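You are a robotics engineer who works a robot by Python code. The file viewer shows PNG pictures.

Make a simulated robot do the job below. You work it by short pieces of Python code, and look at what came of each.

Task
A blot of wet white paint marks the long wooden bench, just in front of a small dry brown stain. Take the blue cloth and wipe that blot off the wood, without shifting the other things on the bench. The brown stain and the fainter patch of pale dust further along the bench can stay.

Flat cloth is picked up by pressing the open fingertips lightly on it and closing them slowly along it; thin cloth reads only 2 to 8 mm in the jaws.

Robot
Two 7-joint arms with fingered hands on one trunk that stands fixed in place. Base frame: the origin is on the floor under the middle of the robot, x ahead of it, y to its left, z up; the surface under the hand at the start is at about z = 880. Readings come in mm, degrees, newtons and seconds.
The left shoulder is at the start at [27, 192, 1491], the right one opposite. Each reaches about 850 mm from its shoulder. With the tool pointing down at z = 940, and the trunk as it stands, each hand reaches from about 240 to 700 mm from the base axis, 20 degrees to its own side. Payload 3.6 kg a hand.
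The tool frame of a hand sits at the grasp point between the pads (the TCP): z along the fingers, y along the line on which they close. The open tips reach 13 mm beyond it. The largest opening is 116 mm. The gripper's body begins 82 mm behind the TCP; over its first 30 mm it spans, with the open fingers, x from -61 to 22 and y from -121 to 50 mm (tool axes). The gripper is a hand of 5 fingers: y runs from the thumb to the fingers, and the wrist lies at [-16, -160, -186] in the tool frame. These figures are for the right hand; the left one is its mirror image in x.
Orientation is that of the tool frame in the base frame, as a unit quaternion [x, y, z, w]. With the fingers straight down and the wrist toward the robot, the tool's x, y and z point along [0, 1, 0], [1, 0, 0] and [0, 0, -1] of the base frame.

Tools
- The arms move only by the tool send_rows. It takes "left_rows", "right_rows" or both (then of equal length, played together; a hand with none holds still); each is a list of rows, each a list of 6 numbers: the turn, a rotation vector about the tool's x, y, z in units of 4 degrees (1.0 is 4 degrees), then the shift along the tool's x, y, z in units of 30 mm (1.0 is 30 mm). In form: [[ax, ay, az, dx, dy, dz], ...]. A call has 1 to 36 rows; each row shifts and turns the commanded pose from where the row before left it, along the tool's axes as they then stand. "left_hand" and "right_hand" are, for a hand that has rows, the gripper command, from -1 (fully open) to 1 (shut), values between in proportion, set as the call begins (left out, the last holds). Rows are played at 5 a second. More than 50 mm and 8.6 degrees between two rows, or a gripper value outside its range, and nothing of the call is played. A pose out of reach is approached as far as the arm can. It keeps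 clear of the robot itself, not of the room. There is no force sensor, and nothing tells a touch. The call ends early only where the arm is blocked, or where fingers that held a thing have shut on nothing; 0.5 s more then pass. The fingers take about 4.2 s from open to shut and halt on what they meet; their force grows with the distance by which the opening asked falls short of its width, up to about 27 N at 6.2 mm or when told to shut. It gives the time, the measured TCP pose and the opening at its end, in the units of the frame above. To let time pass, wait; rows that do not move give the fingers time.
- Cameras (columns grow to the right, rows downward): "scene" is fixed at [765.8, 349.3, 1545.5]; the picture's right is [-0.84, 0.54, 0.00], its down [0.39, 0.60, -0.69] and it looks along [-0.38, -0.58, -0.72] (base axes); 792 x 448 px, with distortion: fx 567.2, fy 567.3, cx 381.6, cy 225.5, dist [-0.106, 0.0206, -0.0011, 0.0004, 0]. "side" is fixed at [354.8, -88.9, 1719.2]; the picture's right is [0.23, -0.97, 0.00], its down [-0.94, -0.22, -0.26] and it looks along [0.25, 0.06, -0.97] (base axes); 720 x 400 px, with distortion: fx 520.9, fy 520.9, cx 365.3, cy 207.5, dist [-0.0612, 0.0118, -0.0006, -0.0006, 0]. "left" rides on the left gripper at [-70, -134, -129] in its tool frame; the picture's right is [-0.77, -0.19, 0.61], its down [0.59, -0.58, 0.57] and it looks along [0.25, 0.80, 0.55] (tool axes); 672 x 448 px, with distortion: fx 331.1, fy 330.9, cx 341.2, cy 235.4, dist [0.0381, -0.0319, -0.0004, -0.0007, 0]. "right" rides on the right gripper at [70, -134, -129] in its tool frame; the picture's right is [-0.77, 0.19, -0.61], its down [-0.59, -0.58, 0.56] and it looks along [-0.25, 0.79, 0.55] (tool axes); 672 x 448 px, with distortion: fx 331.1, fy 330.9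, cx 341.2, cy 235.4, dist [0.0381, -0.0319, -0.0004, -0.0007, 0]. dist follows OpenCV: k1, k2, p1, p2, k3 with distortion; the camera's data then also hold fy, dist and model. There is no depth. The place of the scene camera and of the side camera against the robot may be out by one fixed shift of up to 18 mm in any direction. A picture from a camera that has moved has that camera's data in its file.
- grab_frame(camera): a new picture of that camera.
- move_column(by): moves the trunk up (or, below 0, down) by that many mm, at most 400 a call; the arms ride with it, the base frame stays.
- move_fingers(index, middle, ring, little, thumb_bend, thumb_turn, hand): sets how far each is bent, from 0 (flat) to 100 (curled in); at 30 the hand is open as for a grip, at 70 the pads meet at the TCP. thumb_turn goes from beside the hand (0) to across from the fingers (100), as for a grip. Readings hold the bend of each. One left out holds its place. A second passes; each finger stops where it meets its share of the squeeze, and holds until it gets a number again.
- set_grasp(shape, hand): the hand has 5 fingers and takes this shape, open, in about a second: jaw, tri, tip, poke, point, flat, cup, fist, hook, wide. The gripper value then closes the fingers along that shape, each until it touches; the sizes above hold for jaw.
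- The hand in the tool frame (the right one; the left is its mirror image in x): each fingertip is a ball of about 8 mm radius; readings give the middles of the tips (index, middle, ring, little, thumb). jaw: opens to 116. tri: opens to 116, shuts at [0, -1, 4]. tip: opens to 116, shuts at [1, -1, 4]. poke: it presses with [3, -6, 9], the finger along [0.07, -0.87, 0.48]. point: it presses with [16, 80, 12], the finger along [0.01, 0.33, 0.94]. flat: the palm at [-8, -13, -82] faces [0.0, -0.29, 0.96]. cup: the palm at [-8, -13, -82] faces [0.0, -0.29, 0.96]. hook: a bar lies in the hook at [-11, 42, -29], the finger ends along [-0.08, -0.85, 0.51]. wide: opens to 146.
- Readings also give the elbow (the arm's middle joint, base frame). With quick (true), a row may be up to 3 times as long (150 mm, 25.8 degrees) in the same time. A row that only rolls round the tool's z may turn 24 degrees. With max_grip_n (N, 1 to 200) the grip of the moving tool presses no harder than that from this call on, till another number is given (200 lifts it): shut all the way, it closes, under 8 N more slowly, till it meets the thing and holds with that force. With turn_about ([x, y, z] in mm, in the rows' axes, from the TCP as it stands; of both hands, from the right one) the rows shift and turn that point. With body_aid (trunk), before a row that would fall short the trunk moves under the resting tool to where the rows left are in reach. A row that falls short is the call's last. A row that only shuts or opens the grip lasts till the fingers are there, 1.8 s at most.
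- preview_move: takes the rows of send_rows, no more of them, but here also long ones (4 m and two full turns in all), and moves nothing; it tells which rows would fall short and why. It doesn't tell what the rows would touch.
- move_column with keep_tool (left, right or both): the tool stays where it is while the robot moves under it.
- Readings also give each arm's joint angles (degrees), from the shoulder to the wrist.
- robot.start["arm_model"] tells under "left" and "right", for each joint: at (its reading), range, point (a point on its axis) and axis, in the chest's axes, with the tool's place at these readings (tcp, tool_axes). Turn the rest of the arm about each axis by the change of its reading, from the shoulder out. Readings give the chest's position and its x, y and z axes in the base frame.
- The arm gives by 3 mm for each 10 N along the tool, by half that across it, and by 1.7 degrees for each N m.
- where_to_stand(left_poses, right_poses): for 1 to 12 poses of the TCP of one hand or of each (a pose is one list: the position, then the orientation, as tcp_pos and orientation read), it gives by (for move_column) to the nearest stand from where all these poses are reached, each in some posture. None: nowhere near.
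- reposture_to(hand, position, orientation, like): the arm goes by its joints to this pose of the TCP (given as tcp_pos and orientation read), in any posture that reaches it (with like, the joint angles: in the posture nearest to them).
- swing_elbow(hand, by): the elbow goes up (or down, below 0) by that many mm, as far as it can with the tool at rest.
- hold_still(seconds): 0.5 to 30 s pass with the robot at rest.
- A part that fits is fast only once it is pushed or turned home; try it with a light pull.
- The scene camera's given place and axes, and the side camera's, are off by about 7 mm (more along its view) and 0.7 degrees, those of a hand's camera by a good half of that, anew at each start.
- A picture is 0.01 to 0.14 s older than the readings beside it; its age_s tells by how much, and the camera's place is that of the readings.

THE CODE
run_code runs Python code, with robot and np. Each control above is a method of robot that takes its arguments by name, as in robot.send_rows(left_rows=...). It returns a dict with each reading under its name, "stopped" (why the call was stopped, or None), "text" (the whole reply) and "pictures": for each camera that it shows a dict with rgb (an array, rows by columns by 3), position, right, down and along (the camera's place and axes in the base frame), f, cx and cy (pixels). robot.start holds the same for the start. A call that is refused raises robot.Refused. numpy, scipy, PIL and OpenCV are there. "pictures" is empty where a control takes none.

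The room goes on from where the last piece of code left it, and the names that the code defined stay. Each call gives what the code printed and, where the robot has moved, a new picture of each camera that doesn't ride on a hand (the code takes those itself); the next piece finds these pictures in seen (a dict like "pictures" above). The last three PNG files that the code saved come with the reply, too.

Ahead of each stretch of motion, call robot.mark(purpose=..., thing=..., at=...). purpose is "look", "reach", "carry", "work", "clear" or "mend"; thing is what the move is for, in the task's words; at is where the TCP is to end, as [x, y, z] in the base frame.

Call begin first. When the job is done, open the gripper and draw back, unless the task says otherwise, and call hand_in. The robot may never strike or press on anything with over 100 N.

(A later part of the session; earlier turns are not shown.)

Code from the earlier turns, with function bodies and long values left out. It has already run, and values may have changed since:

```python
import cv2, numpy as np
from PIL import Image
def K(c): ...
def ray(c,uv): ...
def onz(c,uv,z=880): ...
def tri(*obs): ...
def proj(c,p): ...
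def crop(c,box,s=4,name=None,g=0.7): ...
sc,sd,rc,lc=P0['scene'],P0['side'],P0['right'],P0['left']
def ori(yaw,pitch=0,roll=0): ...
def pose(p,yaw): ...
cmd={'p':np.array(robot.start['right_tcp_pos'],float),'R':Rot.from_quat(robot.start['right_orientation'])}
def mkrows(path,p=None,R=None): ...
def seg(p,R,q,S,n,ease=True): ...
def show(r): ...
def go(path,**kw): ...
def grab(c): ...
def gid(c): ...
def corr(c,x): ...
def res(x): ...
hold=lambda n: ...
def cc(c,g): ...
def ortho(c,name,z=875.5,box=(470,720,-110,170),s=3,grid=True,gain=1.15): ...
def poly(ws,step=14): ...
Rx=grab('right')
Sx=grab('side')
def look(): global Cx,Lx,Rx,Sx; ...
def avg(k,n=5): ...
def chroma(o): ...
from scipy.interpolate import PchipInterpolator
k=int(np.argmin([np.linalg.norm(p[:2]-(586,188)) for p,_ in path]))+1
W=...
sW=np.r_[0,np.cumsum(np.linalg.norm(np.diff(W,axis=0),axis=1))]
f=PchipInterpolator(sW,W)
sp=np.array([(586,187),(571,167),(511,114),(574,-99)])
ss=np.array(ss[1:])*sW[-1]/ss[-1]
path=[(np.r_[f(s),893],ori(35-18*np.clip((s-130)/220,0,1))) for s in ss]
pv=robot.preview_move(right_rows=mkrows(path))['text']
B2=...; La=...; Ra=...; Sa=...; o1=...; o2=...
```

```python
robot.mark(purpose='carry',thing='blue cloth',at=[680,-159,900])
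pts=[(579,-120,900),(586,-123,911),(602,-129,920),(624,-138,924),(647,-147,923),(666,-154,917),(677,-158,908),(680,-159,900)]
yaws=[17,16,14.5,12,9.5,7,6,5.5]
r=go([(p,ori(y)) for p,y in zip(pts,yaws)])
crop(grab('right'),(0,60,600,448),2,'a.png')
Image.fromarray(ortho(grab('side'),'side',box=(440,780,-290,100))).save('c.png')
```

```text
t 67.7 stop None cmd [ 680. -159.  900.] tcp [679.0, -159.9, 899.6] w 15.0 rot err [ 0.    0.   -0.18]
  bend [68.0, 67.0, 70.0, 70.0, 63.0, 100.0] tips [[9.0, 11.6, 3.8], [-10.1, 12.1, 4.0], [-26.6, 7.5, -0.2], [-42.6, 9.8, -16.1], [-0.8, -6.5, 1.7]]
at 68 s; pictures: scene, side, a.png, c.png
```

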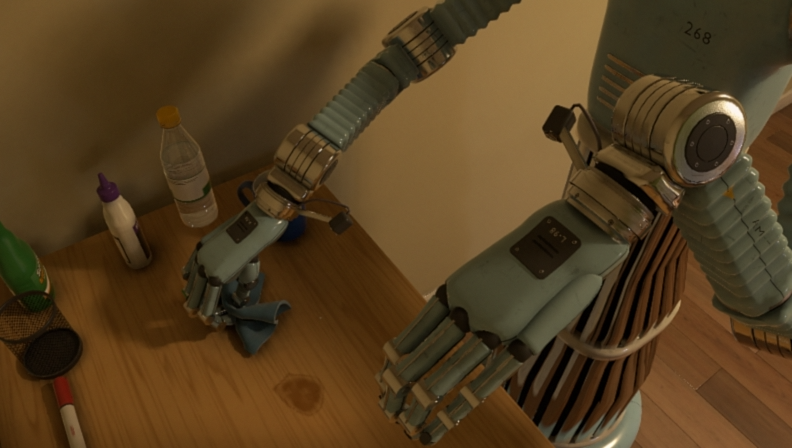

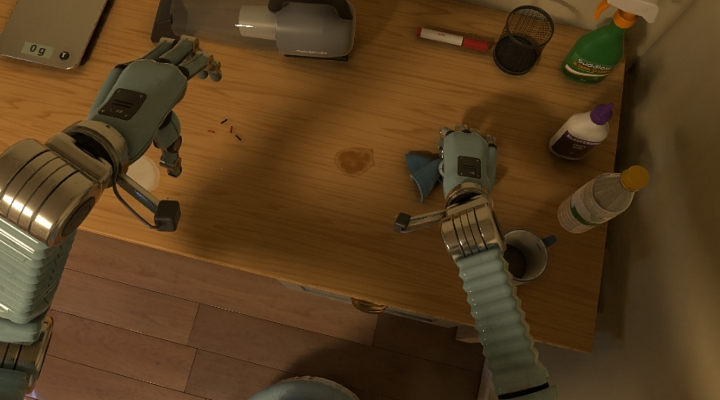

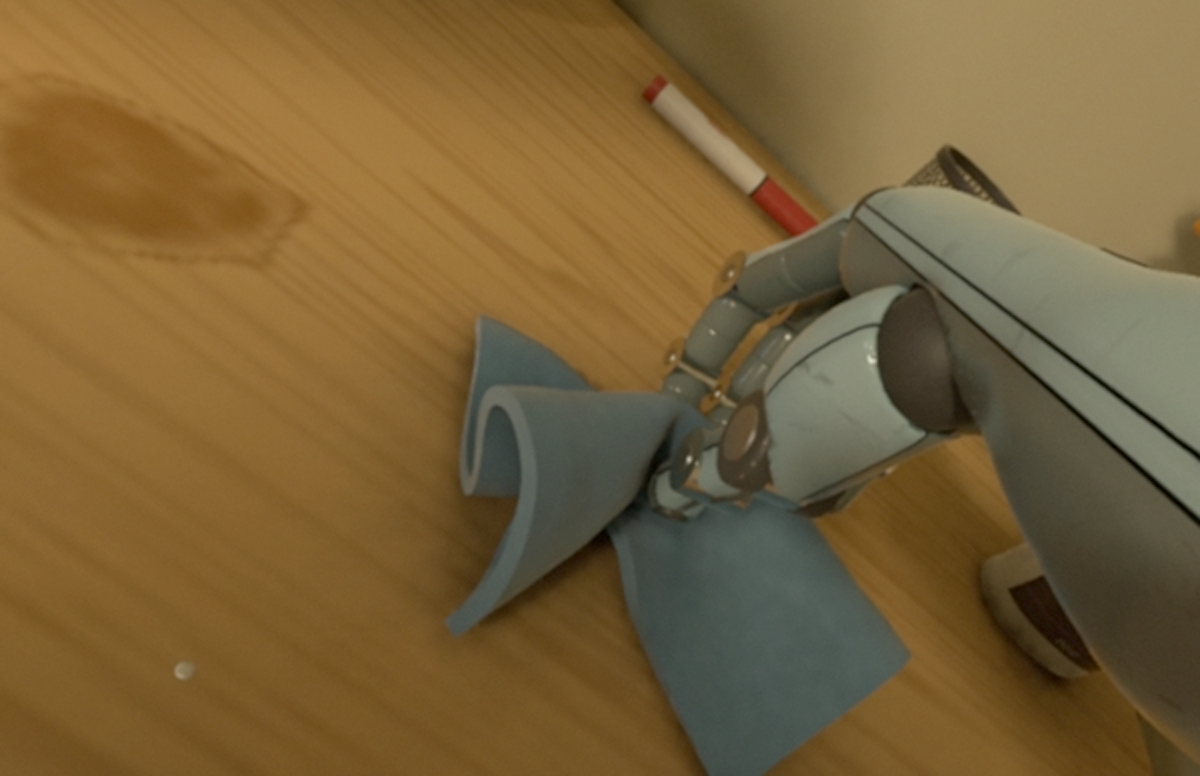

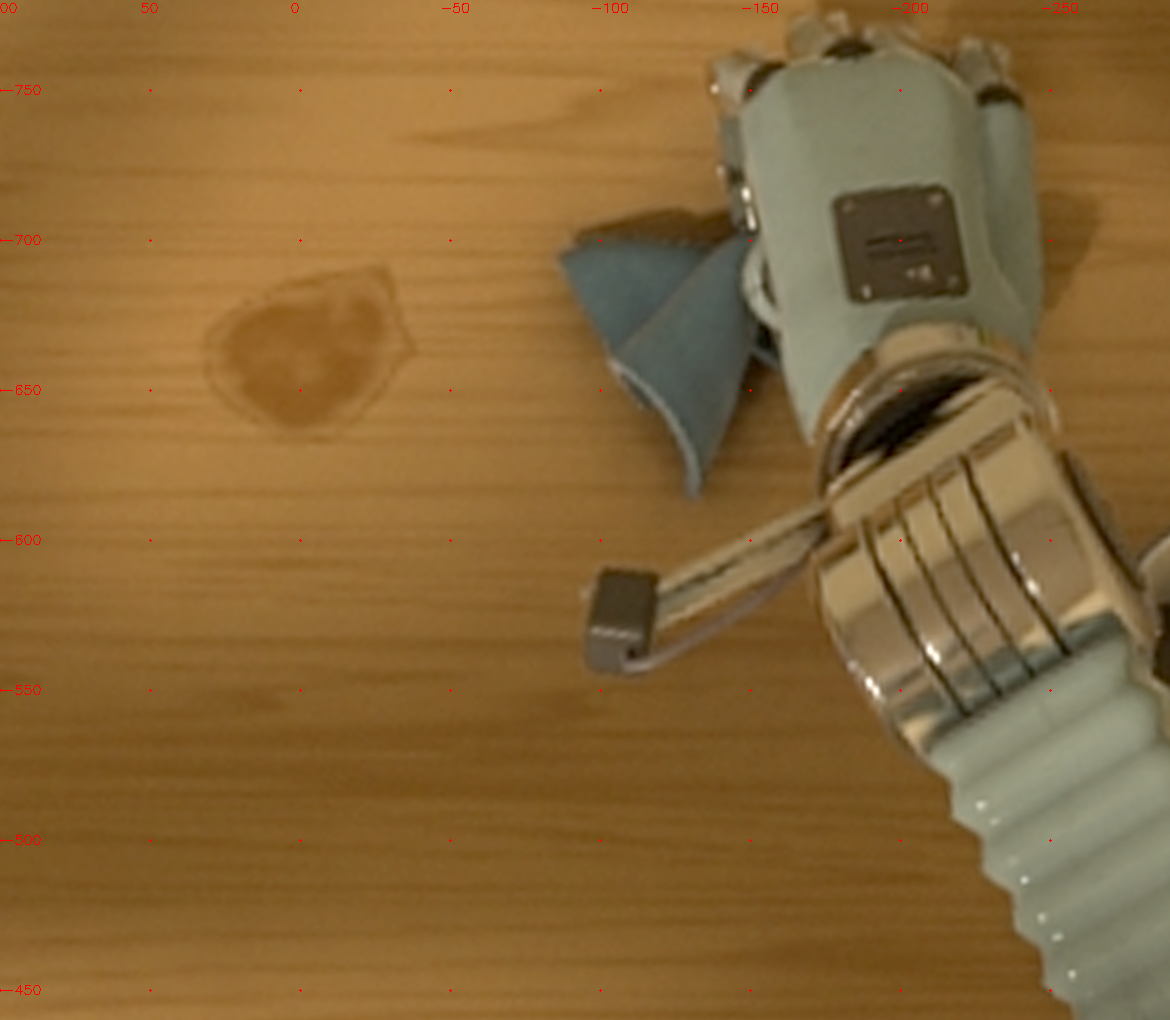

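```python
robot.mark(purpose='clear',thing='blue cloth',at=[590,-175,1070])
Rw=cmd['R']
r=go([((680,-159,900+d),Rw) for d in (0.3,0.6,1,1.5,2,3,4,6,9,14,22,34,50,70)]+[((674,-160,995),Rw),((660,-163,1020),Rw),((640,-167,1042),Rw),((617,-171,1058),Rw),((599,-174,1067),Rw),((590,-175,1070),Rw)],right_hand=-1)
r=robot.hold_still(seconds=1);show(r)
Sa=avg('side',3);crop(grab('right'),(0,0,672,448),2,'a.png')
Image.fromarray(np.vstack([crop(sd,(0,0,720,400),2),crop(Sa,(0,0,720,400),2)])).save('b.png')
Image.fromarray(np.hstack([crop(sc,(0,90,430,448),2),crop(grab('scene'),(0,90,430,448),2)])).save('c.png')
```

```text
t 73.5 stop None cmd [ 590. -175. 1070.] tcp [589.8, -176.6, 1069.7] w 115.7 rot err [-0.08 -0.08 -0.18]
  bend [30.0, 30.0, 30.0, 34.0, 30.0, 98.0] tips [[9.0, 64.3, 4.9], [-9.4, 65.0, 4.6], [-26.4, 66.2, -1.2], [-43.0, 61.8, -16.0], [0.7, -67.2, 3.9]]
t 74.5 stop None cmd [ 590. -175. 1070.] tcp [590.0, -176.3, 1069.5] w 115.7 rot err [ 0.08 -0.08 -0.18]
  bend [30.0, 30.0, 30.0, 34.0, 30.0, 98.0] tips [[9.0, 64.3, 4.9], [-9.4, 65.0, 4.6], [-26.4, 66.2, -1.2], [-43.0, 61.8, -16.0], [0.7, -67.2, 3.9]]
at 74 s; pictures: scene, side, a.png, b.png, c.png
```

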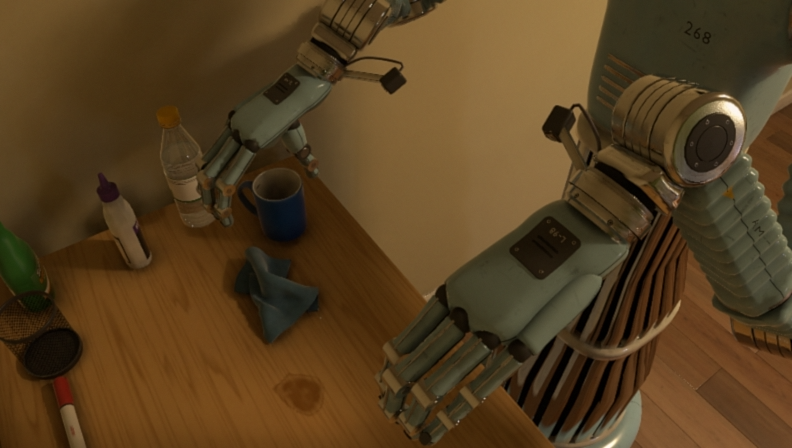

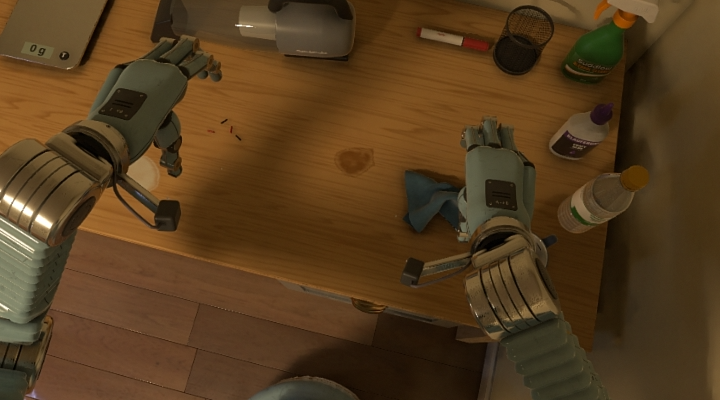

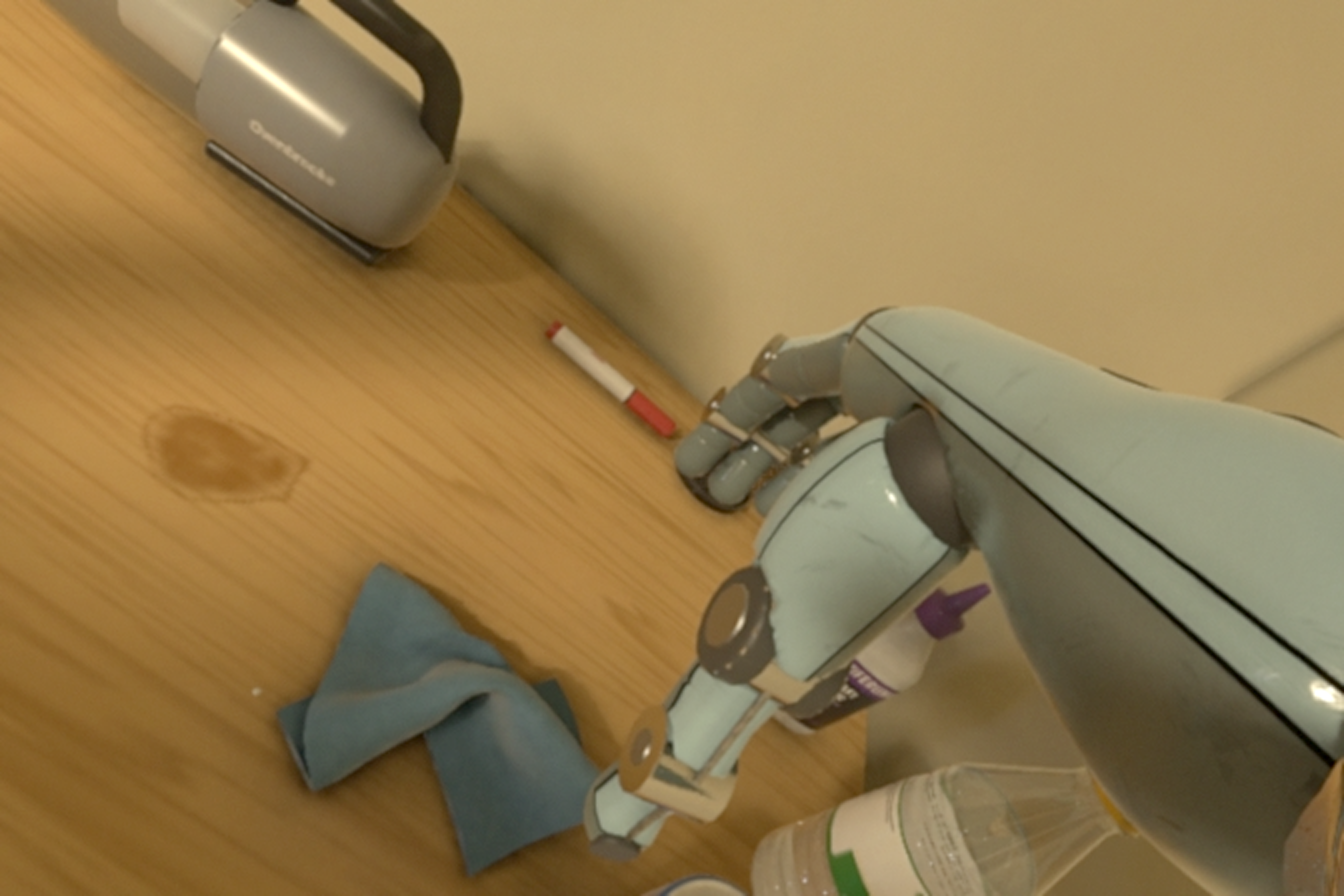

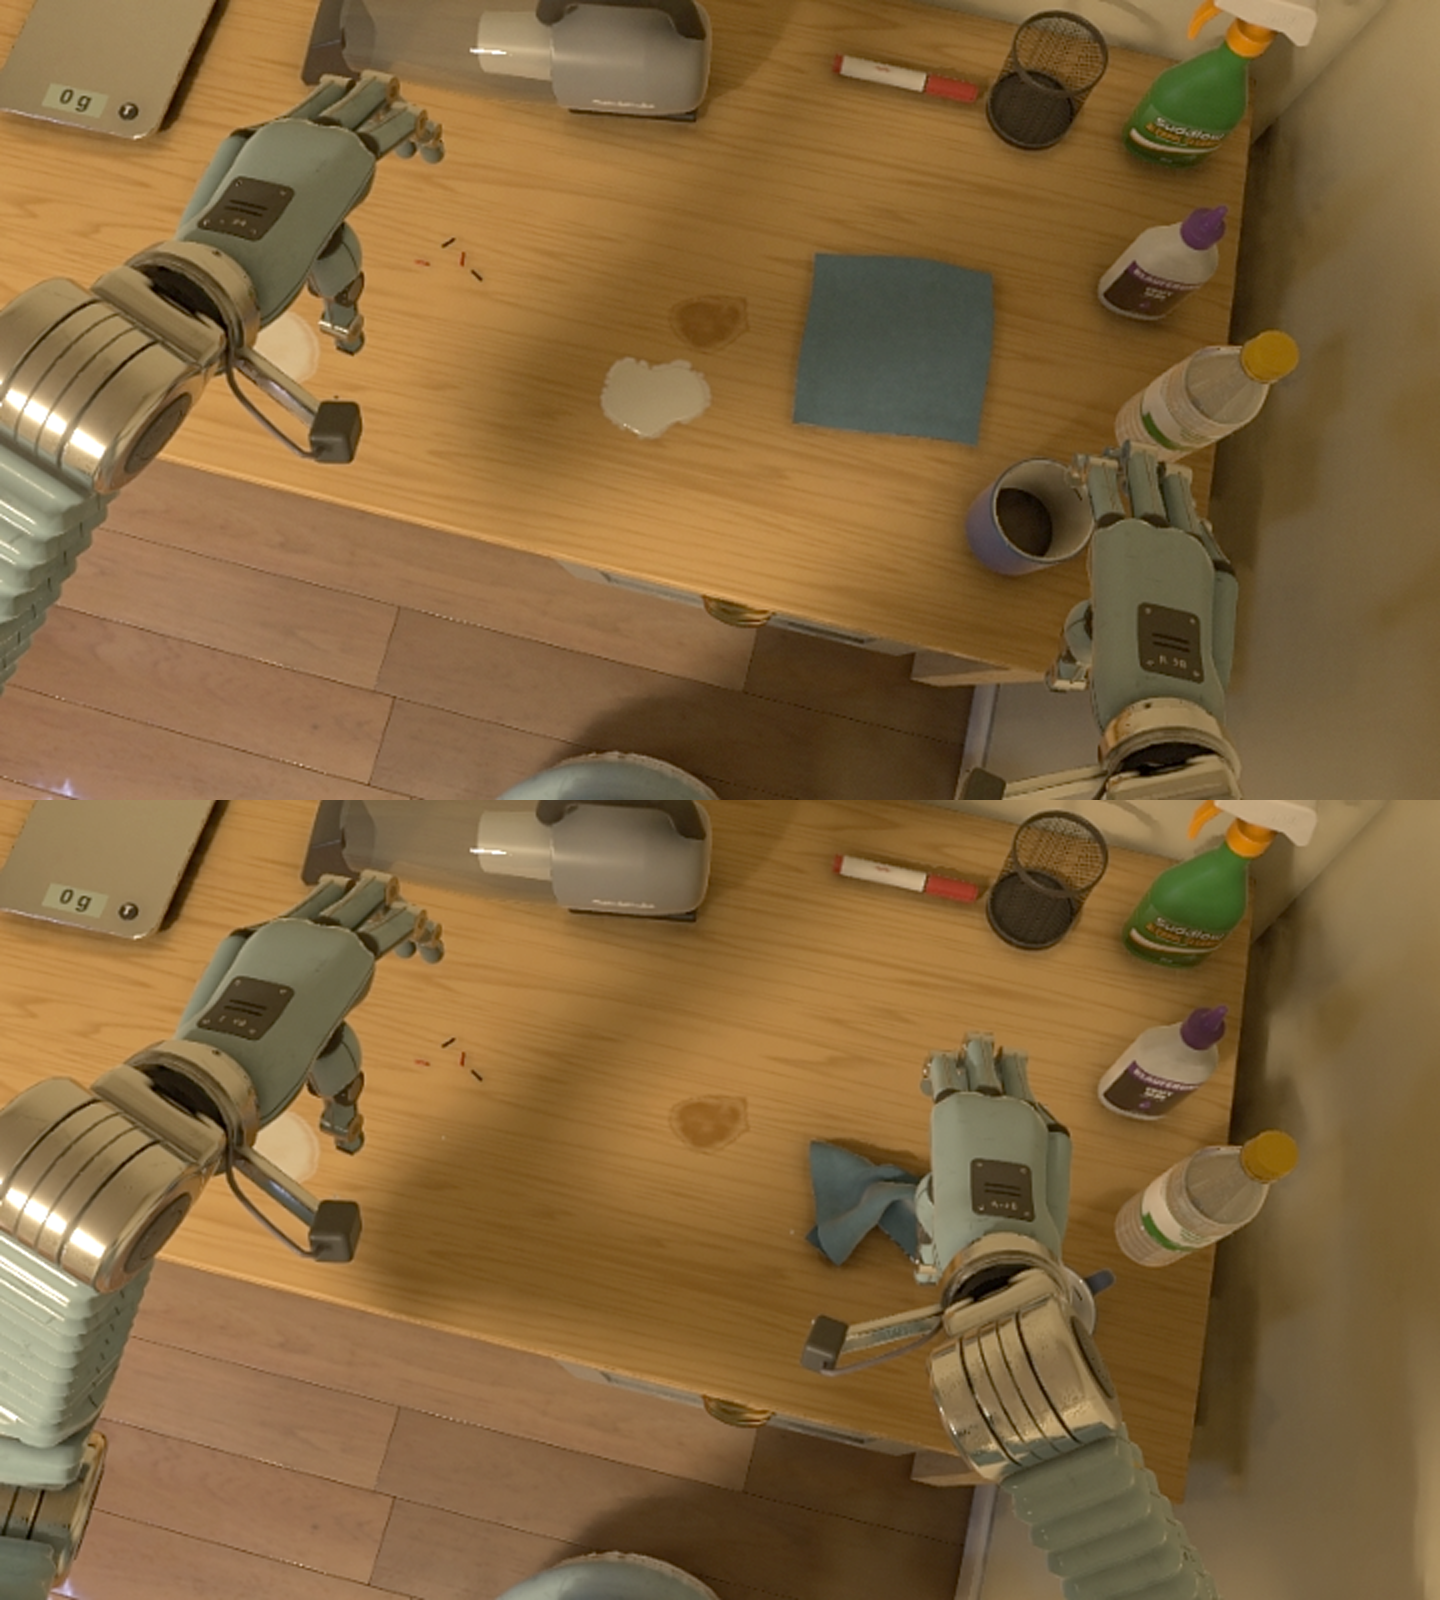

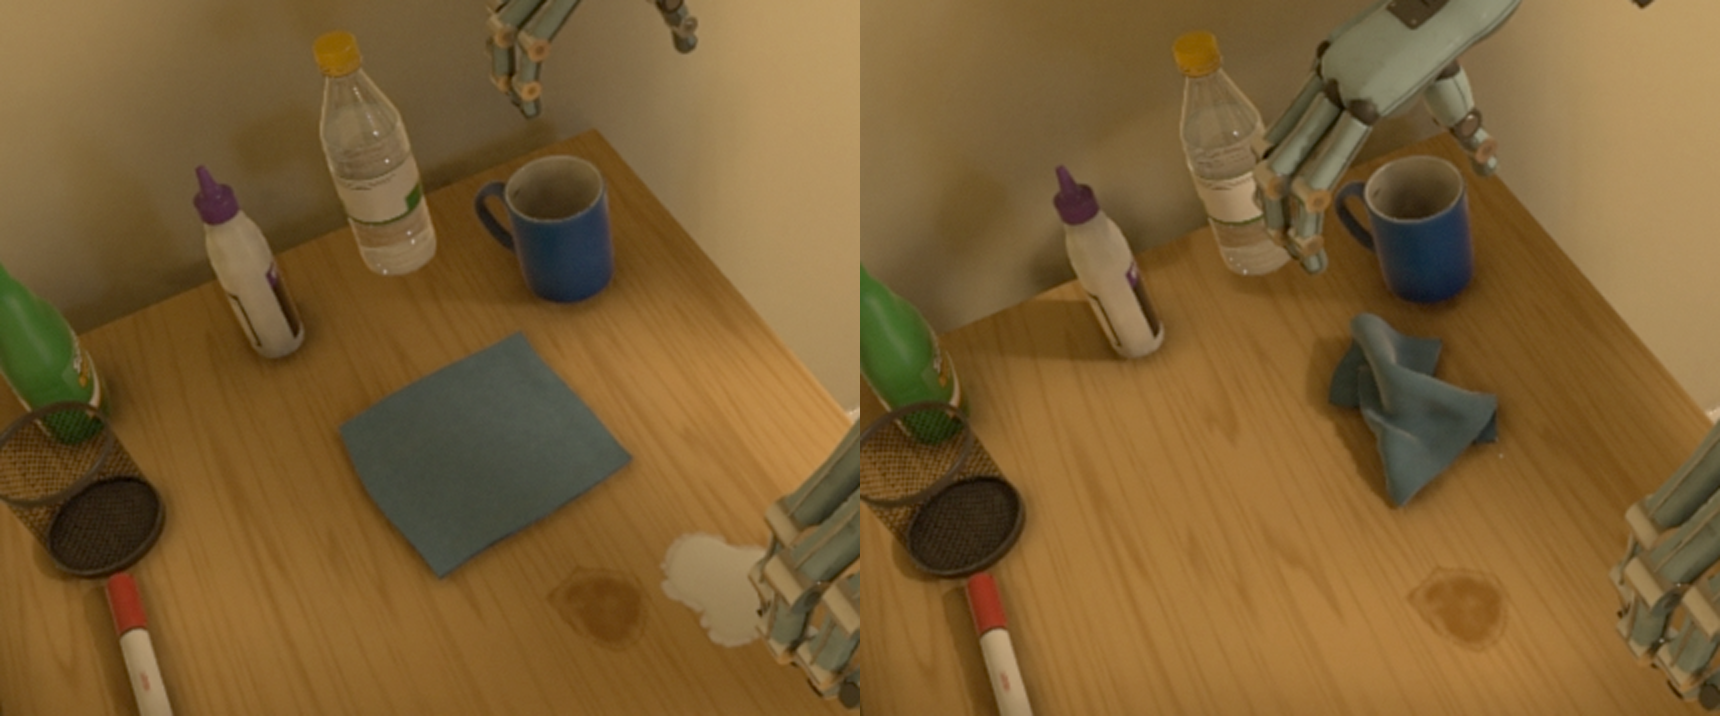

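Request:
hand_in()

```text
Handed in.
```

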